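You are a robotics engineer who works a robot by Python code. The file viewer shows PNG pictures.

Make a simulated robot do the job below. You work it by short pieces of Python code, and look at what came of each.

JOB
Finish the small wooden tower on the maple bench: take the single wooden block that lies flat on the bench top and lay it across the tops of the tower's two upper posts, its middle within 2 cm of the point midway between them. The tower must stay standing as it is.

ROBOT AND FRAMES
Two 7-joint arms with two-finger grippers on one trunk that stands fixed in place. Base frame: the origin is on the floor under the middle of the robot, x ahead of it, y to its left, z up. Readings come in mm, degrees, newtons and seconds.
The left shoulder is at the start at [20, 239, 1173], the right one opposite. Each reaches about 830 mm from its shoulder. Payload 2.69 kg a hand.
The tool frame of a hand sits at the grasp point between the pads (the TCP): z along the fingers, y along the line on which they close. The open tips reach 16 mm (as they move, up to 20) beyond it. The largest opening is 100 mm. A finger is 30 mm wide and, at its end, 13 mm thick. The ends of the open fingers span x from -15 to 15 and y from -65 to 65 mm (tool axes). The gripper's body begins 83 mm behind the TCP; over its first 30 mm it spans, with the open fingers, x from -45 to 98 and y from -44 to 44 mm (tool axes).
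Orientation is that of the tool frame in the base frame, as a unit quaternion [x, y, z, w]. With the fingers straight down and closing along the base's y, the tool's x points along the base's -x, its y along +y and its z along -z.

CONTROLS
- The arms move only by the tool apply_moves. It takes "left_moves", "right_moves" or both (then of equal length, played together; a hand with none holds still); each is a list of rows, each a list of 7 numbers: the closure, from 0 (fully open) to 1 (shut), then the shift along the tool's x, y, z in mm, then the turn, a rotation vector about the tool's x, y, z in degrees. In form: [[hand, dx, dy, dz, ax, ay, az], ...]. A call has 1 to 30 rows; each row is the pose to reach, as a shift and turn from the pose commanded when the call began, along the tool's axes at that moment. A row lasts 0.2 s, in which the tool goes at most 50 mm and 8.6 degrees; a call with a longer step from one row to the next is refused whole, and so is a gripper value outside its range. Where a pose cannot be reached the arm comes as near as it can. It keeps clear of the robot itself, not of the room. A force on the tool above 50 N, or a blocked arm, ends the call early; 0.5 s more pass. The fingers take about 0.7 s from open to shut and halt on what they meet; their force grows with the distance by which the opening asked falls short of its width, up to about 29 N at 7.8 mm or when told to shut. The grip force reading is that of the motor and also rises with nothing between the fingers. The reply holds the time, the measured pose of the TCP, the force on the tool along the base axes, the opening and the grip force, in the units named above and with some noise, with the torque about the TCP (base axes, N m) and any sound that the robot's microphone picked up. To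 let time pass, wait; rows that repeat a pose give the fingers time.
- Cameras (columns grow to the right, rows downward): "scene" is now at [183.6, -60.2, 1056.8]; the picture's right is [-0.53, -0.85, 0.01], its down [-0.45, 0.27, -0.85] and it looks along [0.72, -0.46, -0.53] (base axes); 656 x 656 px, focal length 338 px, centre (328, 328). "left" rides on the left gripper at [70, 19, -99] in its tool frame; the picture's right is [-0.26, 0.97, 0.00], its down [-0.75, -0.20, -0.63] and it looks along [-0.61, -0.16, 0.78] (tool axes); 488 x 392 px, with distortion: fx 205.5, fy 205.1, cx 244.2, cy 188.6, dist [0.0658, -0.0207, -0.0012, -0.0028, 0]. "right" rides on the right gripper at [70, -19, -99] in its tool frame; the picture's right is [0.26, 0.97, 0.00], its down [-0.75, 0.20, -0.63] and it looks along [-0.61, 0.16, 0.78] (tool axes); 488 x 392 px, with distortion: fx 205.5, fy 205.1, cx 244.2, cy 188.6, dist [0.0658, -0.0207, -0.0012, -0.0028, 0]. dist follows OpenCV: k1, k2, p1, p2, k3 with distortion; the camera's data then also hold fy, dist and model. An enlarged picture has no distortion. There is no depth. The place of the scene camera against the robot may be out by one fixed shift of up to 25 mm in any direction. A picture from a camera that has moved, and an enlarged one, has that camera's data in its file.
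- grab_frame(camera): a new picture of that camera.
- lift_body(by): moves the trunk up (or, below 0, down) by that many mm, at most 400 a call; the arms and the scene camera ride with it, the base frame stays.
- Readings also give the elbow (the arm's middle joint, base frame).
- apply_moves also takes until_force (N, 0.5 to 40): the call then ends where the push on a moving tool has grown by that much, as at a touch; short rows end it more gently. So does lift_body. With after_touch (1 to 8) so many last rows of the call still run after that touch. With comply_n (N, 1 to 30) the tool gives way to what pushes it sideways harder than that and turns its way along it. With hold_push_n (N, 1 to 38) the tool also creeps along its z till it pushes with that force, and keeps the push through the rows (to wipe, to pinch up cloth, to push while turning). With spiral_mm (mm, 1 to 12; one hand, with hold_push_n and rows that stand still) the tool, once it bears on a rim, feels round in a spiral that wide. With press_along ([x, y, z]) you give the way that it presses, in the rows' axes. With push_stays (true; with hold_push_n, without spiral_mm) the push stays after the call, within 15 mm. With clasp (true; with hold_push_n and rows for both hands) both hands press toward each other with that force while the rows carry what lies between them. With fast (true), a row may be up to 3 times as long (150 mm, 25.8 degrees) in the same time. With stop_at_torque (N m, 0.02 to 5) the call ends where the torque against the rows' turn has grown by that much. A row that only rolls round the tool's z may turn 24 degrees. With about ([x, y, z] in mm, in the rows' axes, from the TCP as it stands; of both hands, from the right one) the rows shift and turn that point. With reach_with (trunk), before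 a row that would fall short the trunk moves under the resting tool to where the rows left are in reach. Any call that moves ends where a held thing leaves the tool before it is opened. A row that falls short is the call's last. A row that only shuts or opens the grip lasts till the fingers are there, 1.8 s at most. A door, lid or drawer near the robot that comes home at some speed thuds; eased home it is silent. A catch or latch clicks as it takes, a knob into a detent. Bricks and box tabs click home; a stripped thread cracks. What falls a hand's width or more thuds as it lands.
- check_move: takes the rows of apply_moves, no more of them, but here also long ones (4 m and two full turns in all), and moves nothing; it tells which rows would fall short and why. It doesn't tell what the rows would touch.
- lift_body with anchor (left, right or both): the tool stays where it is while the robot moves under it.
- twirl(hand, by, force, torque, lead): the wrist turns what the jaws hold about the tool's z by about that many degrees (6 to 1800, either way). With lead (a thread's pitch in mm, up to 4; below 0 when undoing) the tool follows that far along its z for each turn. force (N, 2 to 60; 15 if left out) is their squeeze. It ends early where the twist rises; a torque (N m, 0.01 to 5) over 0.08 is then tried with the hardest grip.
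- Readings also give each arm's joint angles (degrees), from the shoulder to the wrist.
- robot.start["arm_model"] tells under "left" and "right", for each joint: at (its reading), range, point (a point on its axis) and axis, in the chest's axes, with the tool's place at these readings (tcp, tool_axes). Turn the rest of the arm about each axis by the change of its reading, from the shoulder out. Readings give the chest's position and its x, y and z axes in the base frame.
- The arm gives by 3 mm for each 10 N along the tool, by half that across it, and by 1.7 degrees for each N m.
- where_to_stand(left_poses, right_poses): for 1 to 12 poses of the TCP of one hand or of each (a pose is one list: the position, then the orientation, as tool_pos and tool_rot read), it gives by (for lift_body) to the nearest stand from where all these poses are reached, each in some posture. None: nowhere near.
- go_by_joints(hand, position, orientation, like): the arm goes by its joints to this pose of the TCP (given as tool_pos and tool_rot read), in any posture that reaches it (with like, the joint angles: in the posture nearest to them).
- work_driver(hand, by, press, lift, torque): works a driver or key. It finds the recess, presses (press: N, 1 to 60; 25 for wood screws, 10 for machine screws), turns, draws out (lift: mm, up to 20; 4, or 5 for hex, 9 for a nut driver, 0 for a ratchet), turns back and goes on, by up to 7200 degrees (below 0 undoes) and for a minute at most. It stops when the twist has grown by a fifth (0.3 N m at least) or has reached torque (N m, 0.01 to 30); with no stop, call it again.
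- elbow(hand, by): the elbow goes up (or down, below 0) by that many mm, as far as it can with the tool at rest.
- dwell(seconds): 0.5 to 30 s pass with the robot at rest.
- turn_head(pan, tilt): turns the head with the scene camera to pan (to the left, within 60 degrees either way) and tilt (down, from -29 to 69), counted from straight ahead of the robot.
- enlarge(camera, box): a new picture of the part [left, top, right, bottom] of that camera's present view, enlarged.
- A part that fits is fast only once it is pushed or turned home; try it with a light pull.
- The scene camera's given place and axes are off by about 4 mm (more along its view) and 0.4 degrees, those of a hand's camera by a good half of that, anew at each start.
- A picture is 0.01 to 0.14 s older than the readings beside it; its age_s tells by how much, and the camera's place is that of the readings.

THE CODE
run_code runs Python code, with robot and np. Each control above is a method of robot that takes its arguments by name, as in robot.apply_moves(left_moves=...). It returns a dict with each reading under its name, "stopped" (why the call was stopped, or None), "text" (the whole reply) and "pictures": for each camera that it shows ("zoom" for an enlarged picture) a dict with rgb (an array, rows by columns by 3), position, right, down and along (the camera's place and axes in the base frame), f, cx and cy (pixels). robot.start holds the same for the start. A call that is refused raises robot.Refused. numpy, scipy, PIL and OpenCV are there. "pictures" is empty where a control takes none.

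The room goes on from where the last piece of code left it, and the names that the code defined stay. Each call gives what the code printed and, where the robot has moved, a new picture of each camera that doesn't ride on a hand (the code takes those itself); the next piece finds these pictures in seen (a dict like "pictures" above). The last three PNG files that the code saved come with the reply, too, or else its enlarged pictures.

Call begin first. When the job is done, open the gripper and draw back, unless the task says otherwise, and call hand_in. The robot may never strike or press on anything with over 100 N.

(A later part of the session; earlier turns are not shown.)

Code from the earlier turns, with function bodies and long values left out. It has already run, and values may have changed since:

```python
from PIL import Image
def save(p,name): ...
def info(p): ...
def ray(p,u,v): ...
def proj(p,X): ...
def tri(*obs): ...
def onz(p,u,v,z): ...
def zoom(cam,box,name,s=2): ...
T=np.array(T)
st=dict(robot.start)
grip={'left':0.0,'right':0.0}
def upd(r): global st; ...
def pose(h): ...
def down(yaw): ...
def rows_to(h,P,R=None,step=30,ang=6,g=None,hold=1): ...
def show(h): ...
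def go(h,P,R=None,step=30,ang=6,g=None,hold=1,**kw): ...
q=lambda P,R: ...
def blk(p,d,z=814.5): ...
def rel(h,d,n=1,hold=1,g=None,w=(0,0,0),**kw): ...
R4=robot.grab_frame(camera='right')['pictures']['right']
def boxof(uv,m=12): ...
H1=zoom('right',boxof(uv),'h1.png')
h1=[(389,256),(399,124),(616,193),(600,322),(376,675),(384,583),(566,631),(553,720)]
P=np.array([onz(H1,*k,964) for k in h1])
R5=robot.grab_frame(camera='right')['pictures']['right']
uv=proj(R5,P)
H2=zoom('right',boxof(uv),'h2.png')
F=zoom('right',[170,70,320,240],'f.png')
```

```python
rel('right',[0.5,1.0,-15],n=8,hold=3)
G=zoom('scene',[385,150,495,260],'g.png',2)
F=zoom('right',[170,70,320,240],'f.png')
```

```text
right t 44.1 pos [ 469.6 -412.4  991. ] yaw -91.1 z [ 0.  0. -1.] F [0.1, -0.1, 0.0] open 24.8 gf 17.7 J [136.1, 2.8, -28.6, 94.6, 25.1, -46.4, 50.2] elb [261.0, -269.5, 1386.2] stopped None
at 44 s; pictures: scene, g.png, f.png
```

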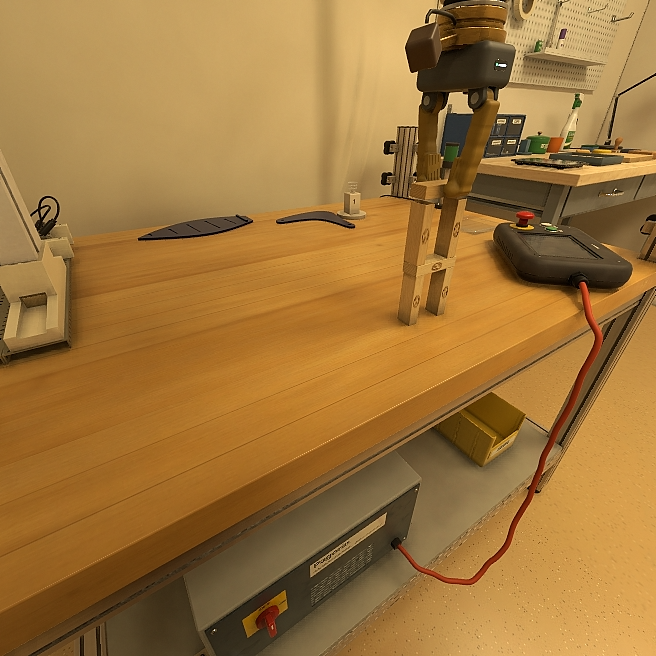

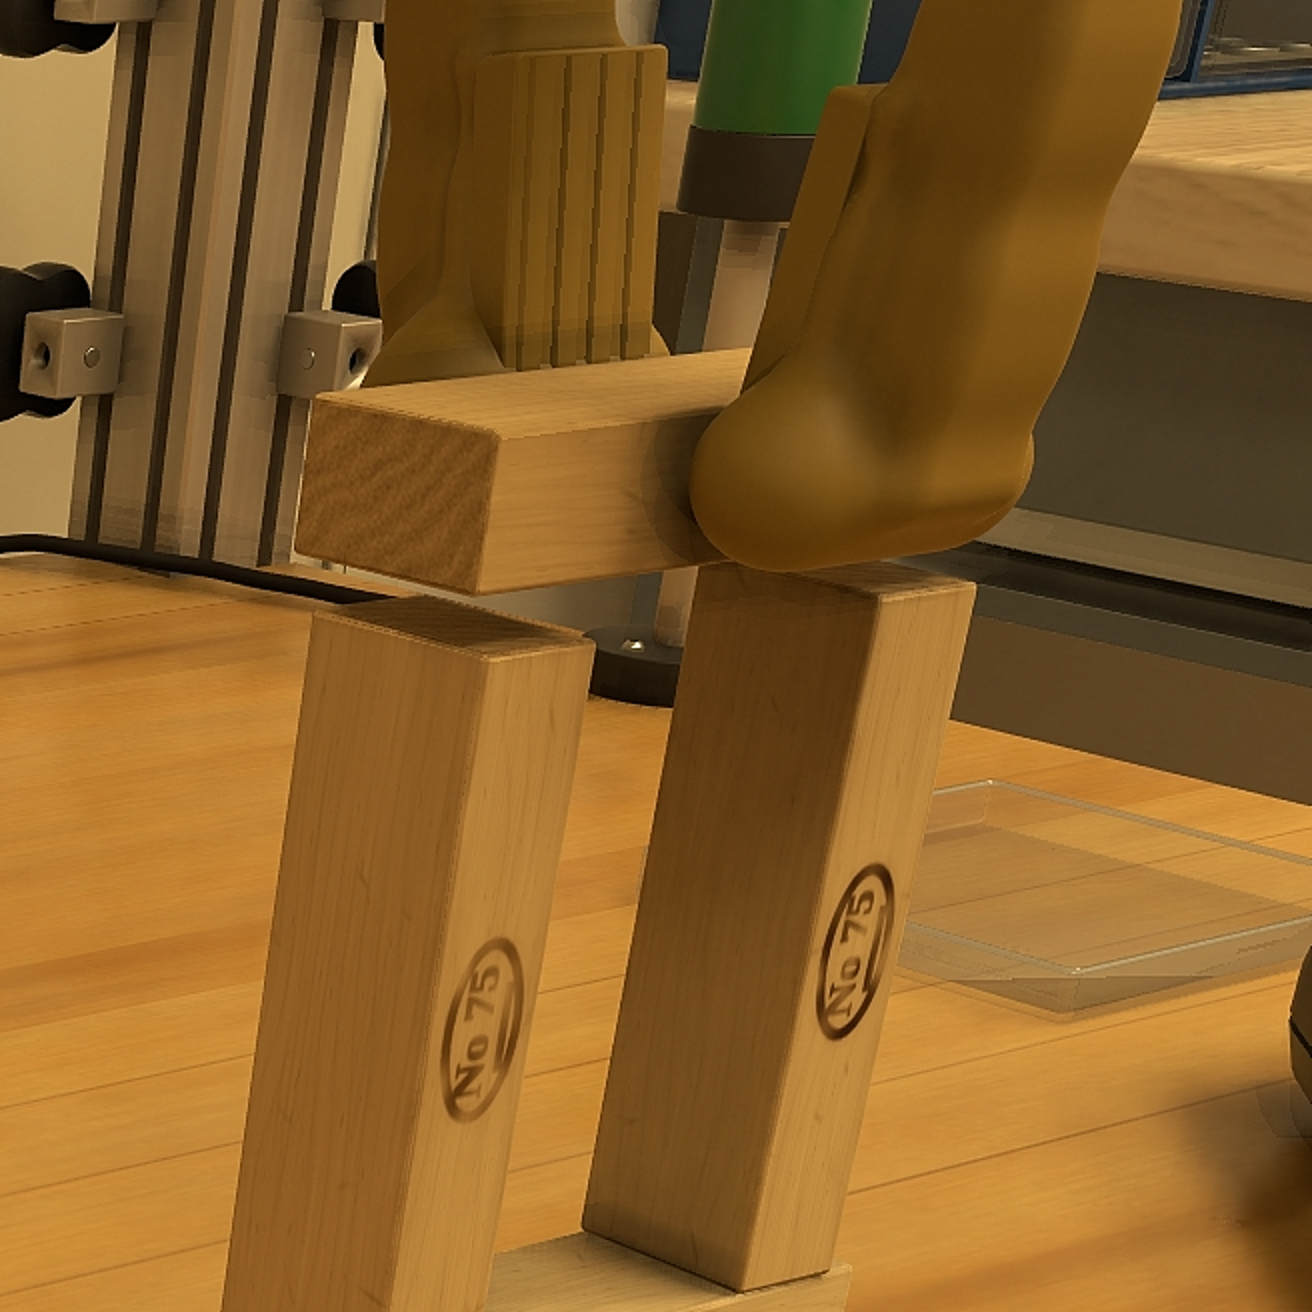

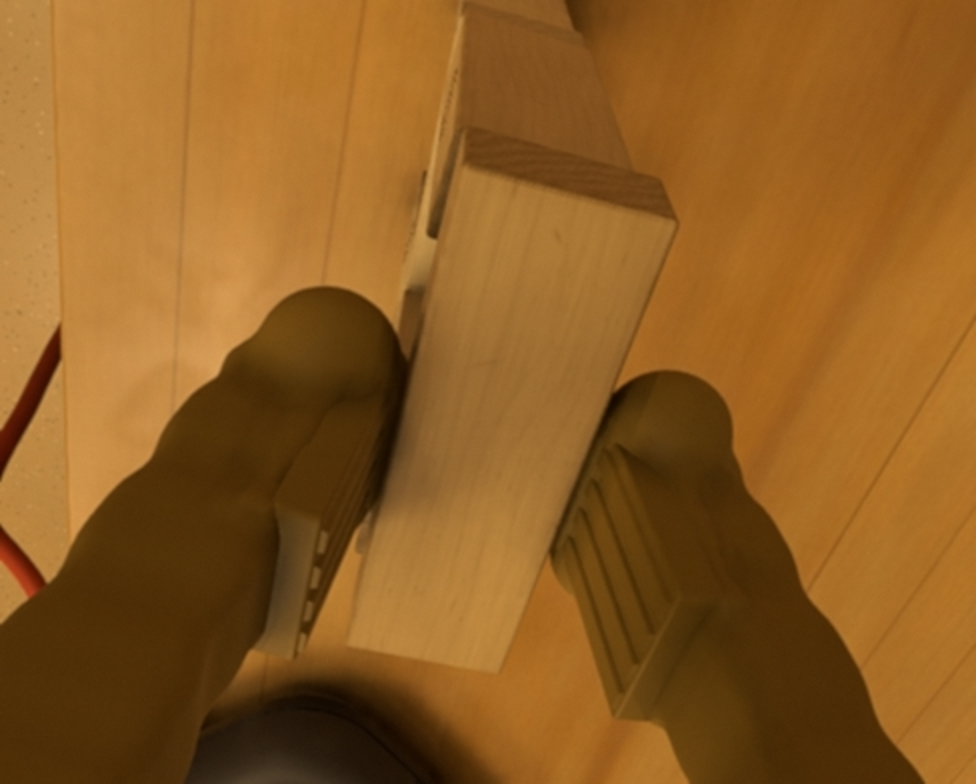

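```python
rel('right',[0,-0.4,-4.2],n=8,hold=3,until_force=2)
G=zoom('scene',[385,150,495,260],'g.png',2)
```

```text
right t 46.5 pos [ 468.7 -411.5  988.8] yaw -91.0 z [ 0.  0. -1.] F [1.0, -0.5, -0.7] open 24.8 gf 17.4 J [135.8, 3.0, -28.5, 94.7, 25.2, -45.9, 50.1] elb [264.7, -270.3, 1385.3] stopped None
at 47 s; pictures: scene, g.png
```

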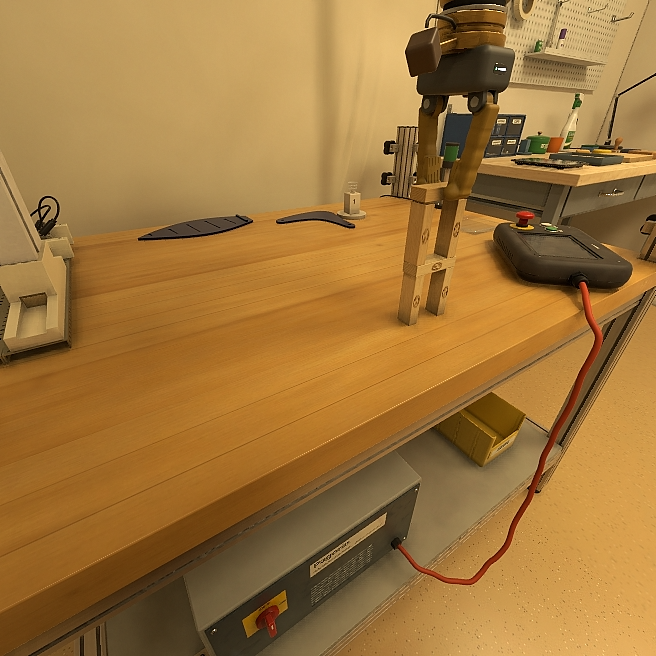

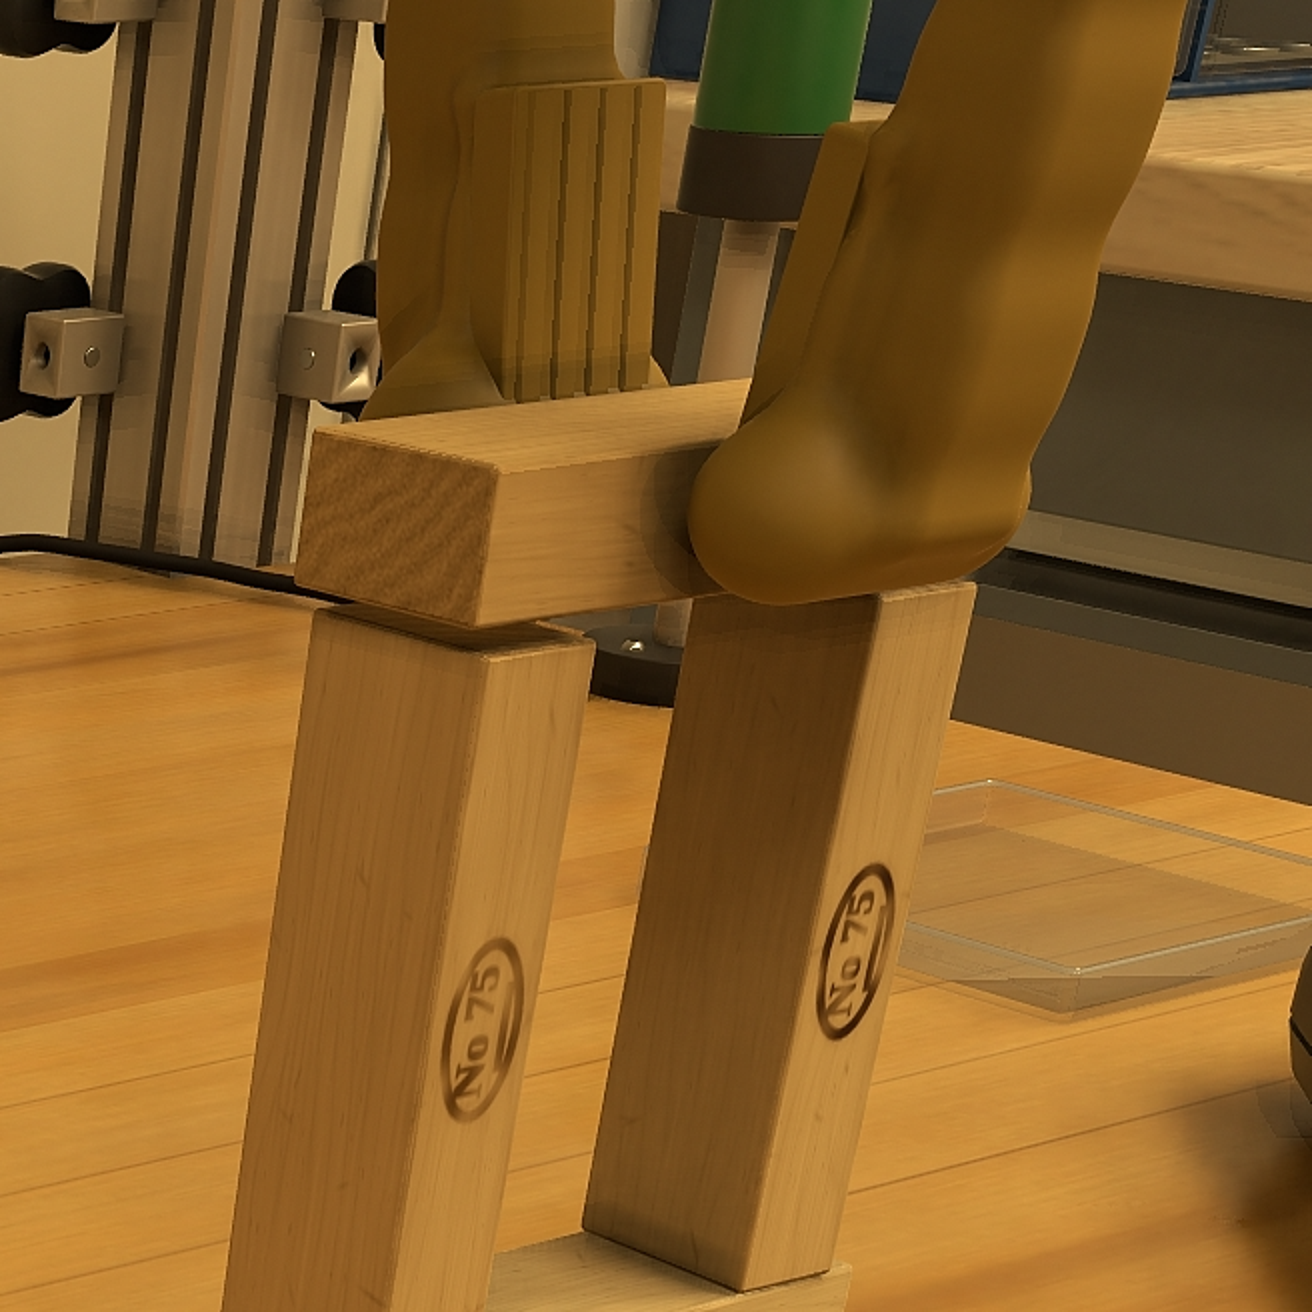

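```python
rel('right',[0.3,-0.8,-2.0],n=5,hold=4,until_force=2)
print(st.get('right_mean force'))
G=zoom('scene',[385,150,495,260],'g.png',2)
```

```text
right t 48.5 pos [ 469.7 -413.3  985.7] yaw -91.0 z [ 0.  0. -1.] F [-0.2, -0.1, -0.3] open 24.8 gf 17.7 J [135.6, 3.2, -28.5, 94.7, 25.2, -45.8, 50.0] elb [263.3, -269.9, 1386.3] stopped None
[0.18, 0.24, 0.02]
at 49 s; pictures: scene, g.png
```

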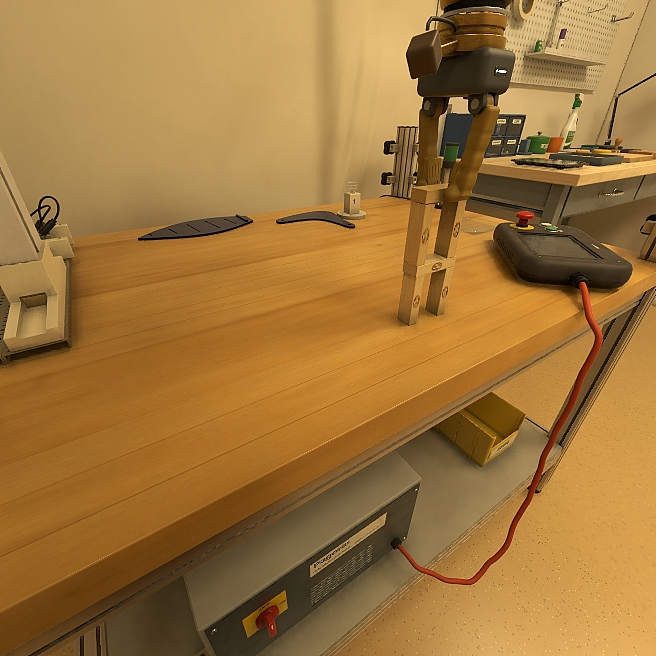

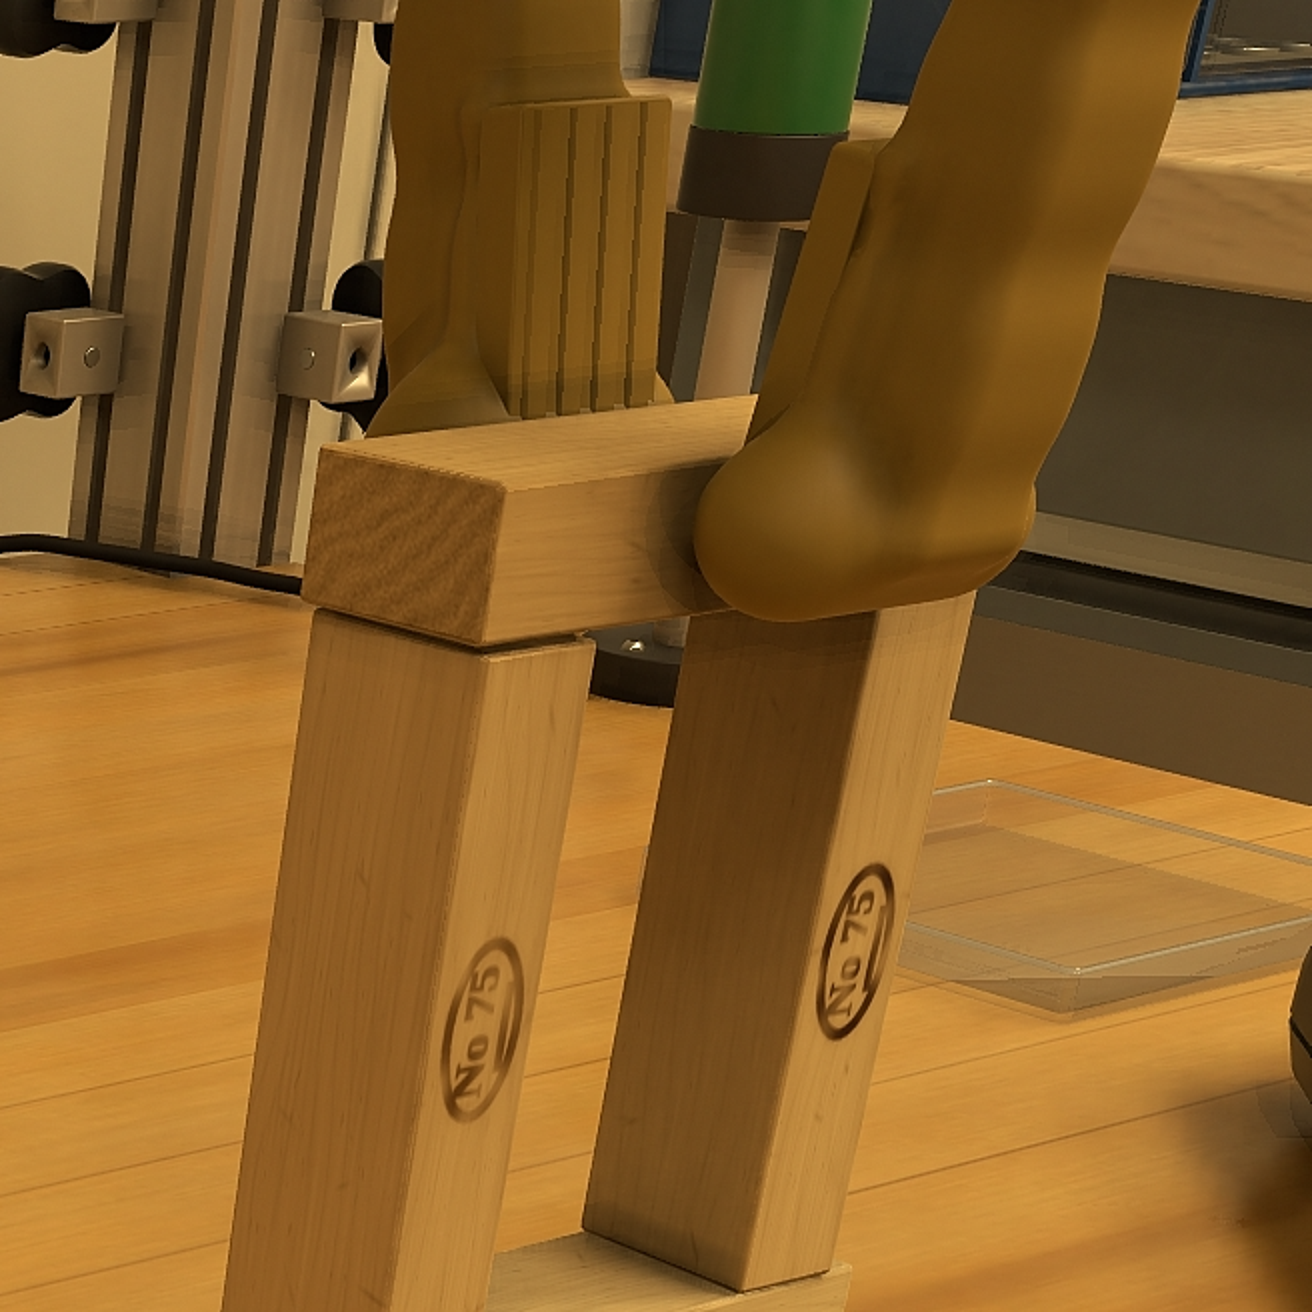

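```python
rel('right',[0,0,-1.4],n=5,hold=5,until_force=2)
print(st.get('right_mean force'))
G=zoom('scene',[385,150,495,260],'g.png',2)
```

```text
right t 50.1 pos [ 468.3 -412.4  986.7] yaw -91.0 z [ 0.  0. -1.] F [-0.2, -0.2, 1.9] open 24.8 gf 17.2 J [135.6, 3.2, -28.5, 94.7, 25.2, -45.6, 50.0] elb [263.3, -269.9, 1386.3] stopped stopped in row 6 (right hand): the force on the tool changed by as much as was asked; the commanded pose now lies on the row's line, as far along as the tool got
[0.18, 0.24, 0.02]
at 50 s; pictures: scene, g.png
```

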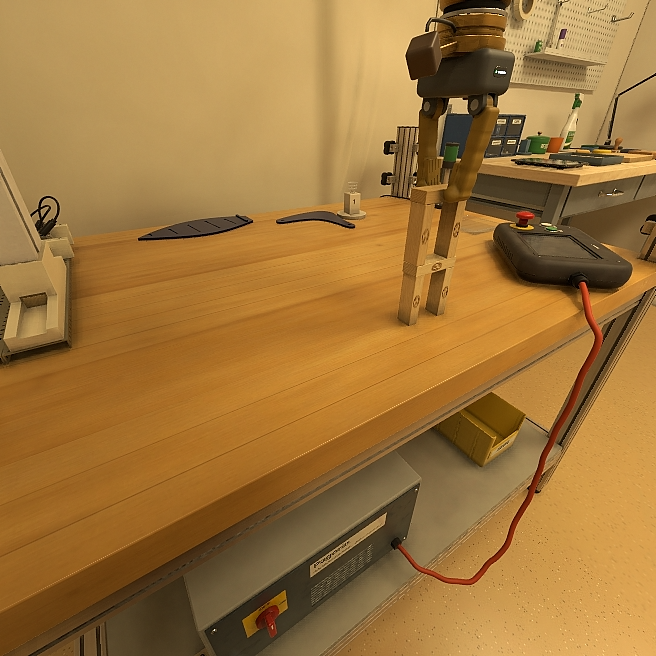

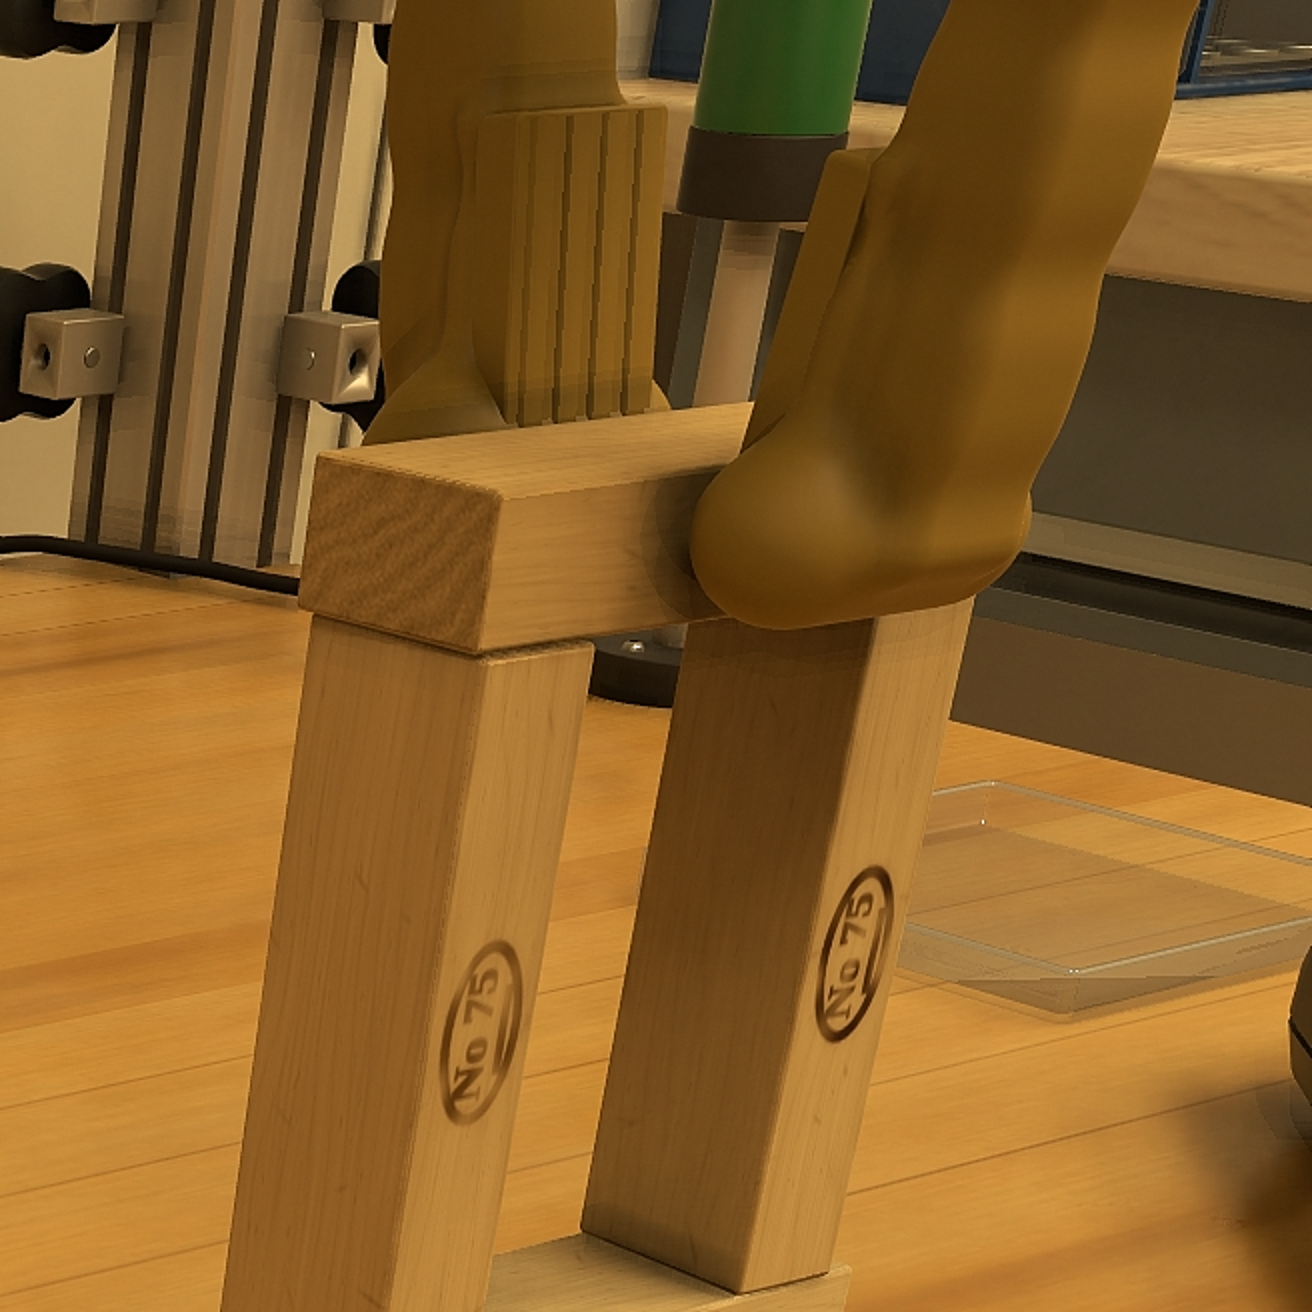

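```python
rows=[[g,0,0,0,0,0,0] for g in (0.785,0.75,0.715,0.68,0.62,0.55,0.45,0.45)]
grip['right']=0.45
r=upd(robot.apply_moves(right_moves=rows)); show('right'); print([l for l in r['text'].split('\n') if 'sound' in l.lower() or 'heard' in l.lower()])
G=zoom('scene',[385,150,495,260],'g.png',2)
F=zoom('right',[150,60,340,250],'f.png')
```

```text
right t 52.5 pos [ 469.8 -412.5  985.6] yaw -91.0 z [-0.001 -0.004 -1.   ] F [0.7, 0.1, 1.2] open 55.0 gf 0.0 J [135.6, 2.9, -28.4, 95.0, 25.2, -45.4, 50.0] elb [266.3, -270.5, 1384.8] stopped None
[]
at 53 s; pictures: scene, g.png, f.png
```

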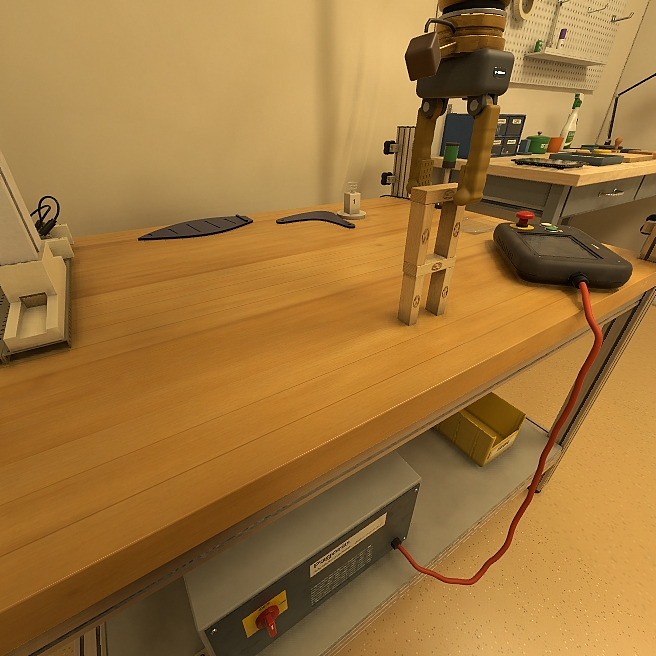

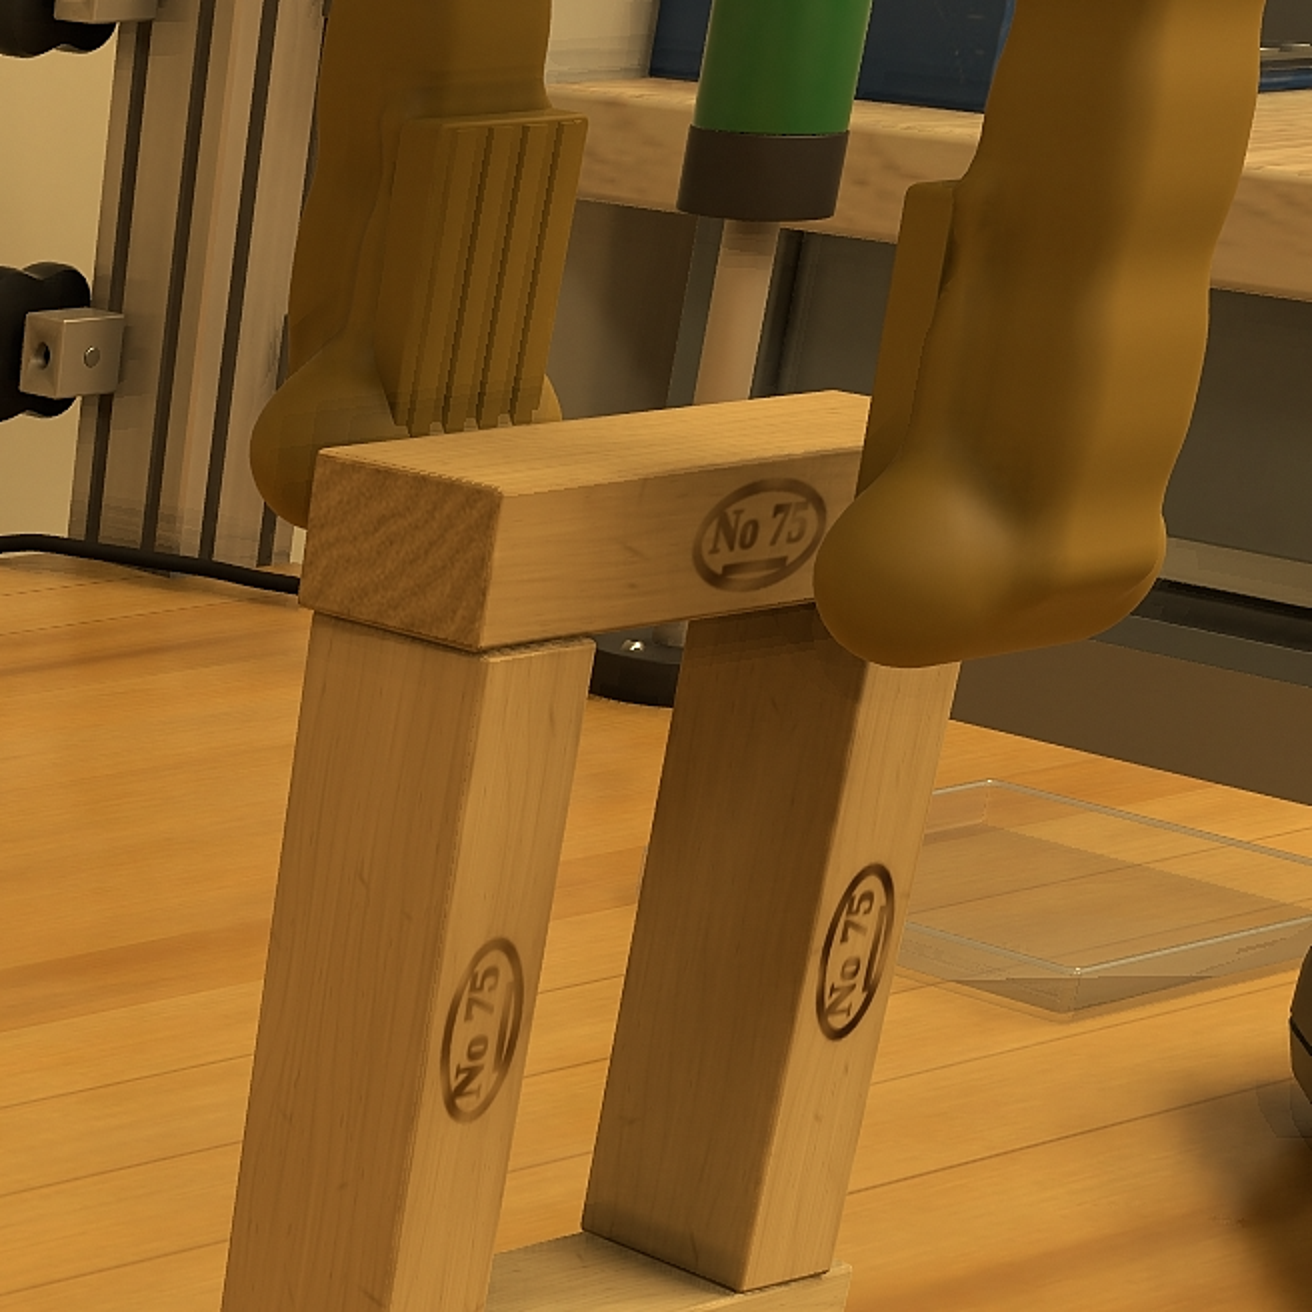

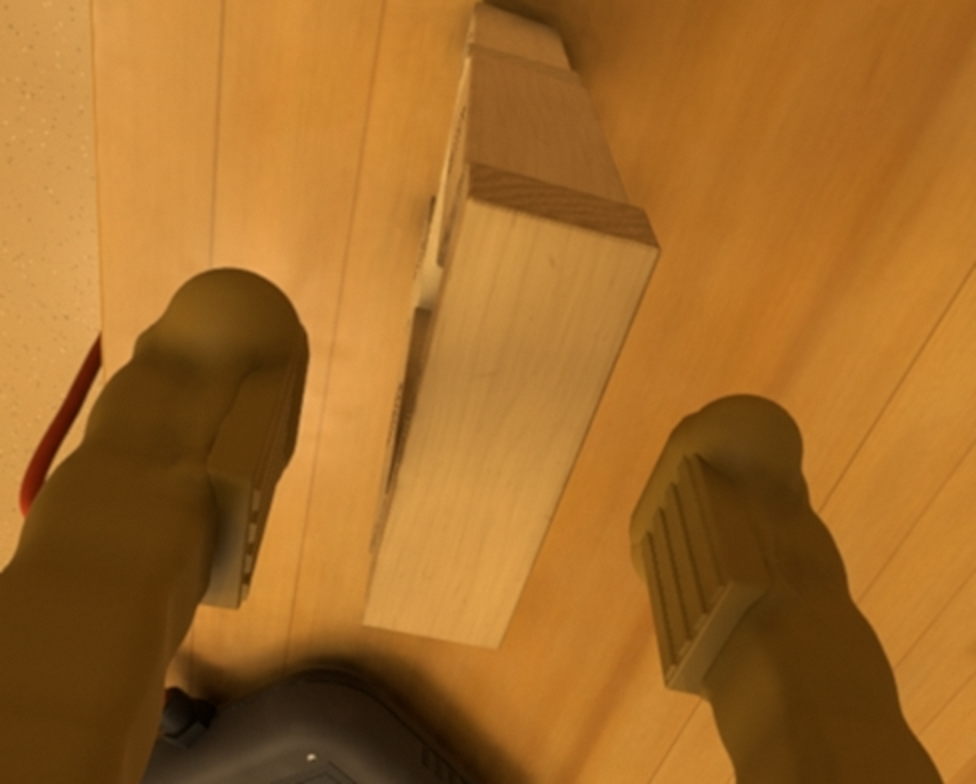

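```python
rel('right',[0,0,0],n=1,hold=2,g=0.0)
rel('right',[0,0,60],n=8,hold=0)
go('right',[469,-412,1130],step=20,hold=0)
go('right',[380,-400,1180],down(-45),step=20,ang=5,hold=1)
r=upd(robot.dwell(seconds=4))
G=zoom('scene',[355,175,515,335],'g.png',2)
R6=robot.grab_frame(camera='right')['pictures']['right']
uv=proj(R6,np.vstack([P,P+[0,0,15],P-[0,0,164]]))
H3=zoom('right',boxof(uv,8),'h3.png')
print(proj(H3,P+[0,0,14]).round())
```

```text
right t 53.7 pos [ 469.8 -412.5  985.7] yaw -90.8 z [-0.001  0.001 -1.   ] F [0.2, -0.6, 0.7] open 99.5 gf 0.1 J [135.6, 3.2, -28.3, 94.9, 25.2, -45.5, 49.9] elb [263.4, -271.9, 1383.5] stopped None
right t 55.8 pos [ 468.  -413.9 1045.3] yaw -90.8 z [-0.001  0.001 -1.   ] F [-0.2, 0.4, -0.2] open 99.5 gf 0.1 J [141.4, 1.0, -30.9, 93.1, 23.1, -53.6, 51.4] elb [242.0, -261.1, 1411.9] stopped None
right t 57.3 pos [ 469.9 -410.4 1129.5] yaw -91.0 z [-0.001 -0.001 -1.   ] F [-0.1, -0.1, 0.4] open 99.5 gf 0.0 J [147.8, -1.2, -33.6, 87.1, 20.3, -66.3, 53.9] elb [213.6, -249.3, 1430.3] stopped None
right t 59.8 pos [ 380.4 -401.5 1180.2] yaw -44.9 z [ 0.003  0.001 -1.   ] F [0.6, 0.3, -0.1] open 99.5 gf 0.1 J [169.3, 2.4, -27.4, 103.2, 3.8, -65.2, 16.0] elb [106.9, -267.5, 1485.3] stopped None
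[[579. 443.]
 [663. 404.]
 [717. 528.]
 [635. 567.]
 [270. 598.]
 [348. 563.]
 [411. 675.]
 [337. 709.]]
at 64 s; pictures: scene, g.png, h3.png
```

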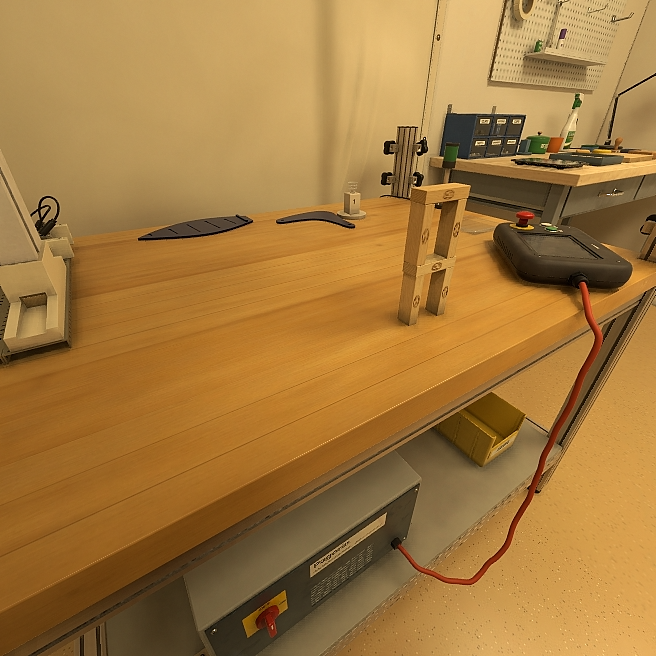

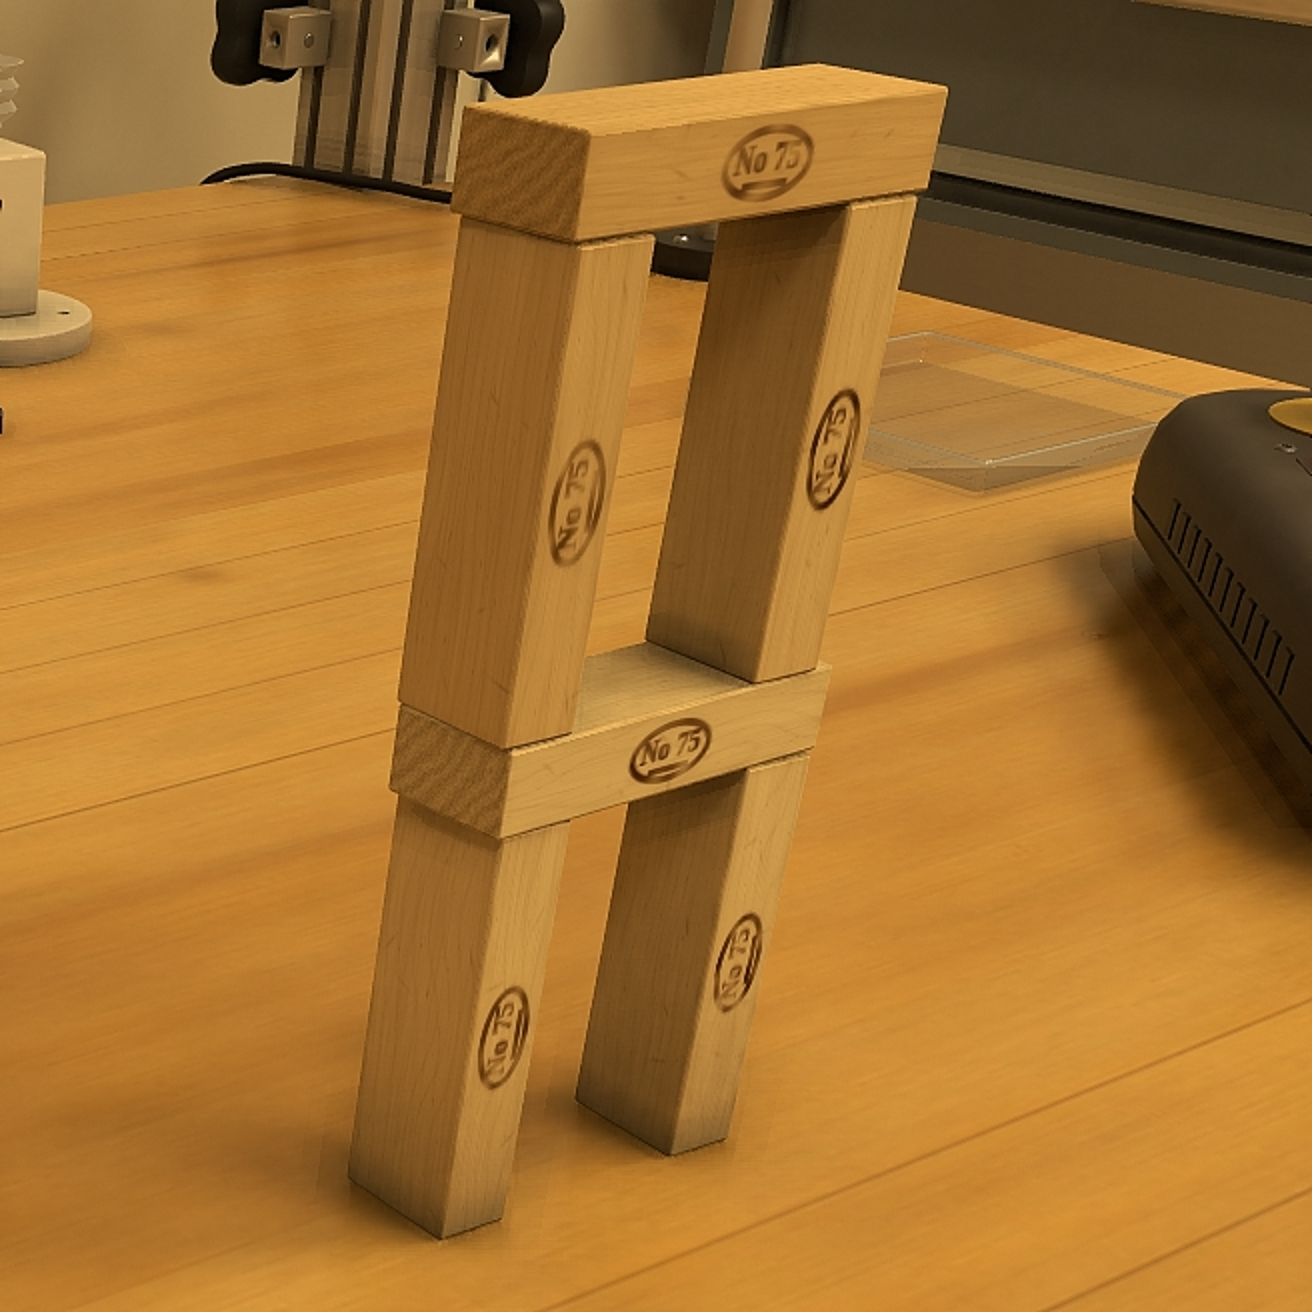

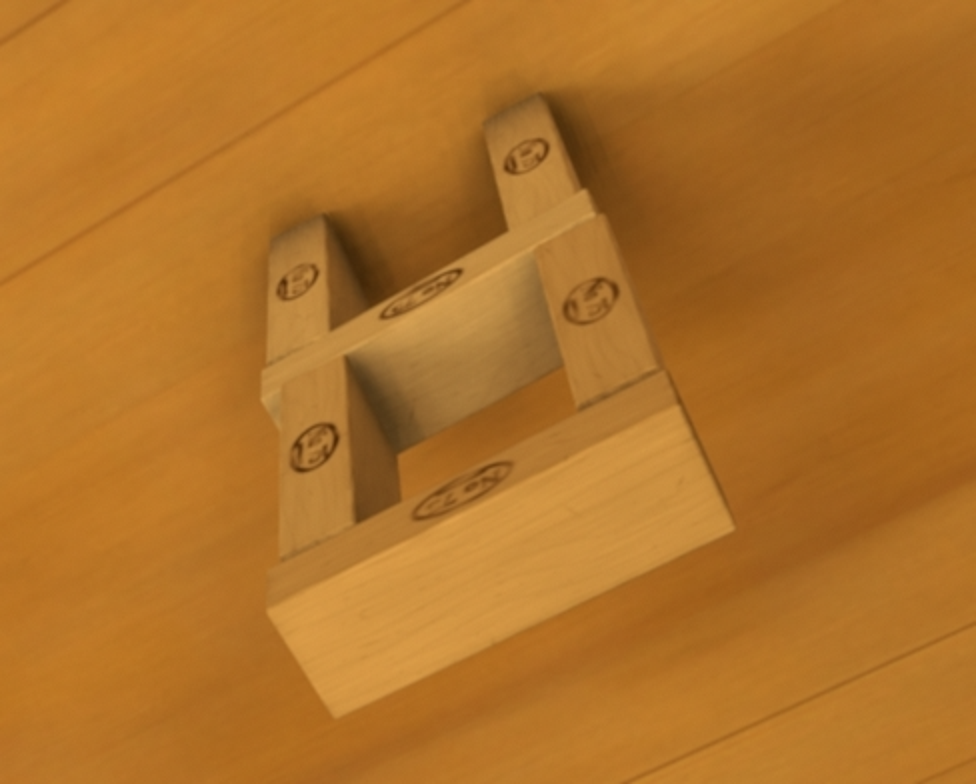

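```python
Q=np.array([onz(H3,*k,978) for k in [(680,403),(736,530),(336,718),(266,608)]])
print(Q.mean(0),P.mean(0),np.linalg.norm((Q.mean(0)-P.mean(0))[:2]))
```

```text
[ 471.025 -412.85   978.   ] [ 469.5875 -413.4375  964.    ] 1.5529206354479637
at 64 s; pictures: none, as the robot has not moved
```

Request:
hand_in()

```text
Handed in.
```

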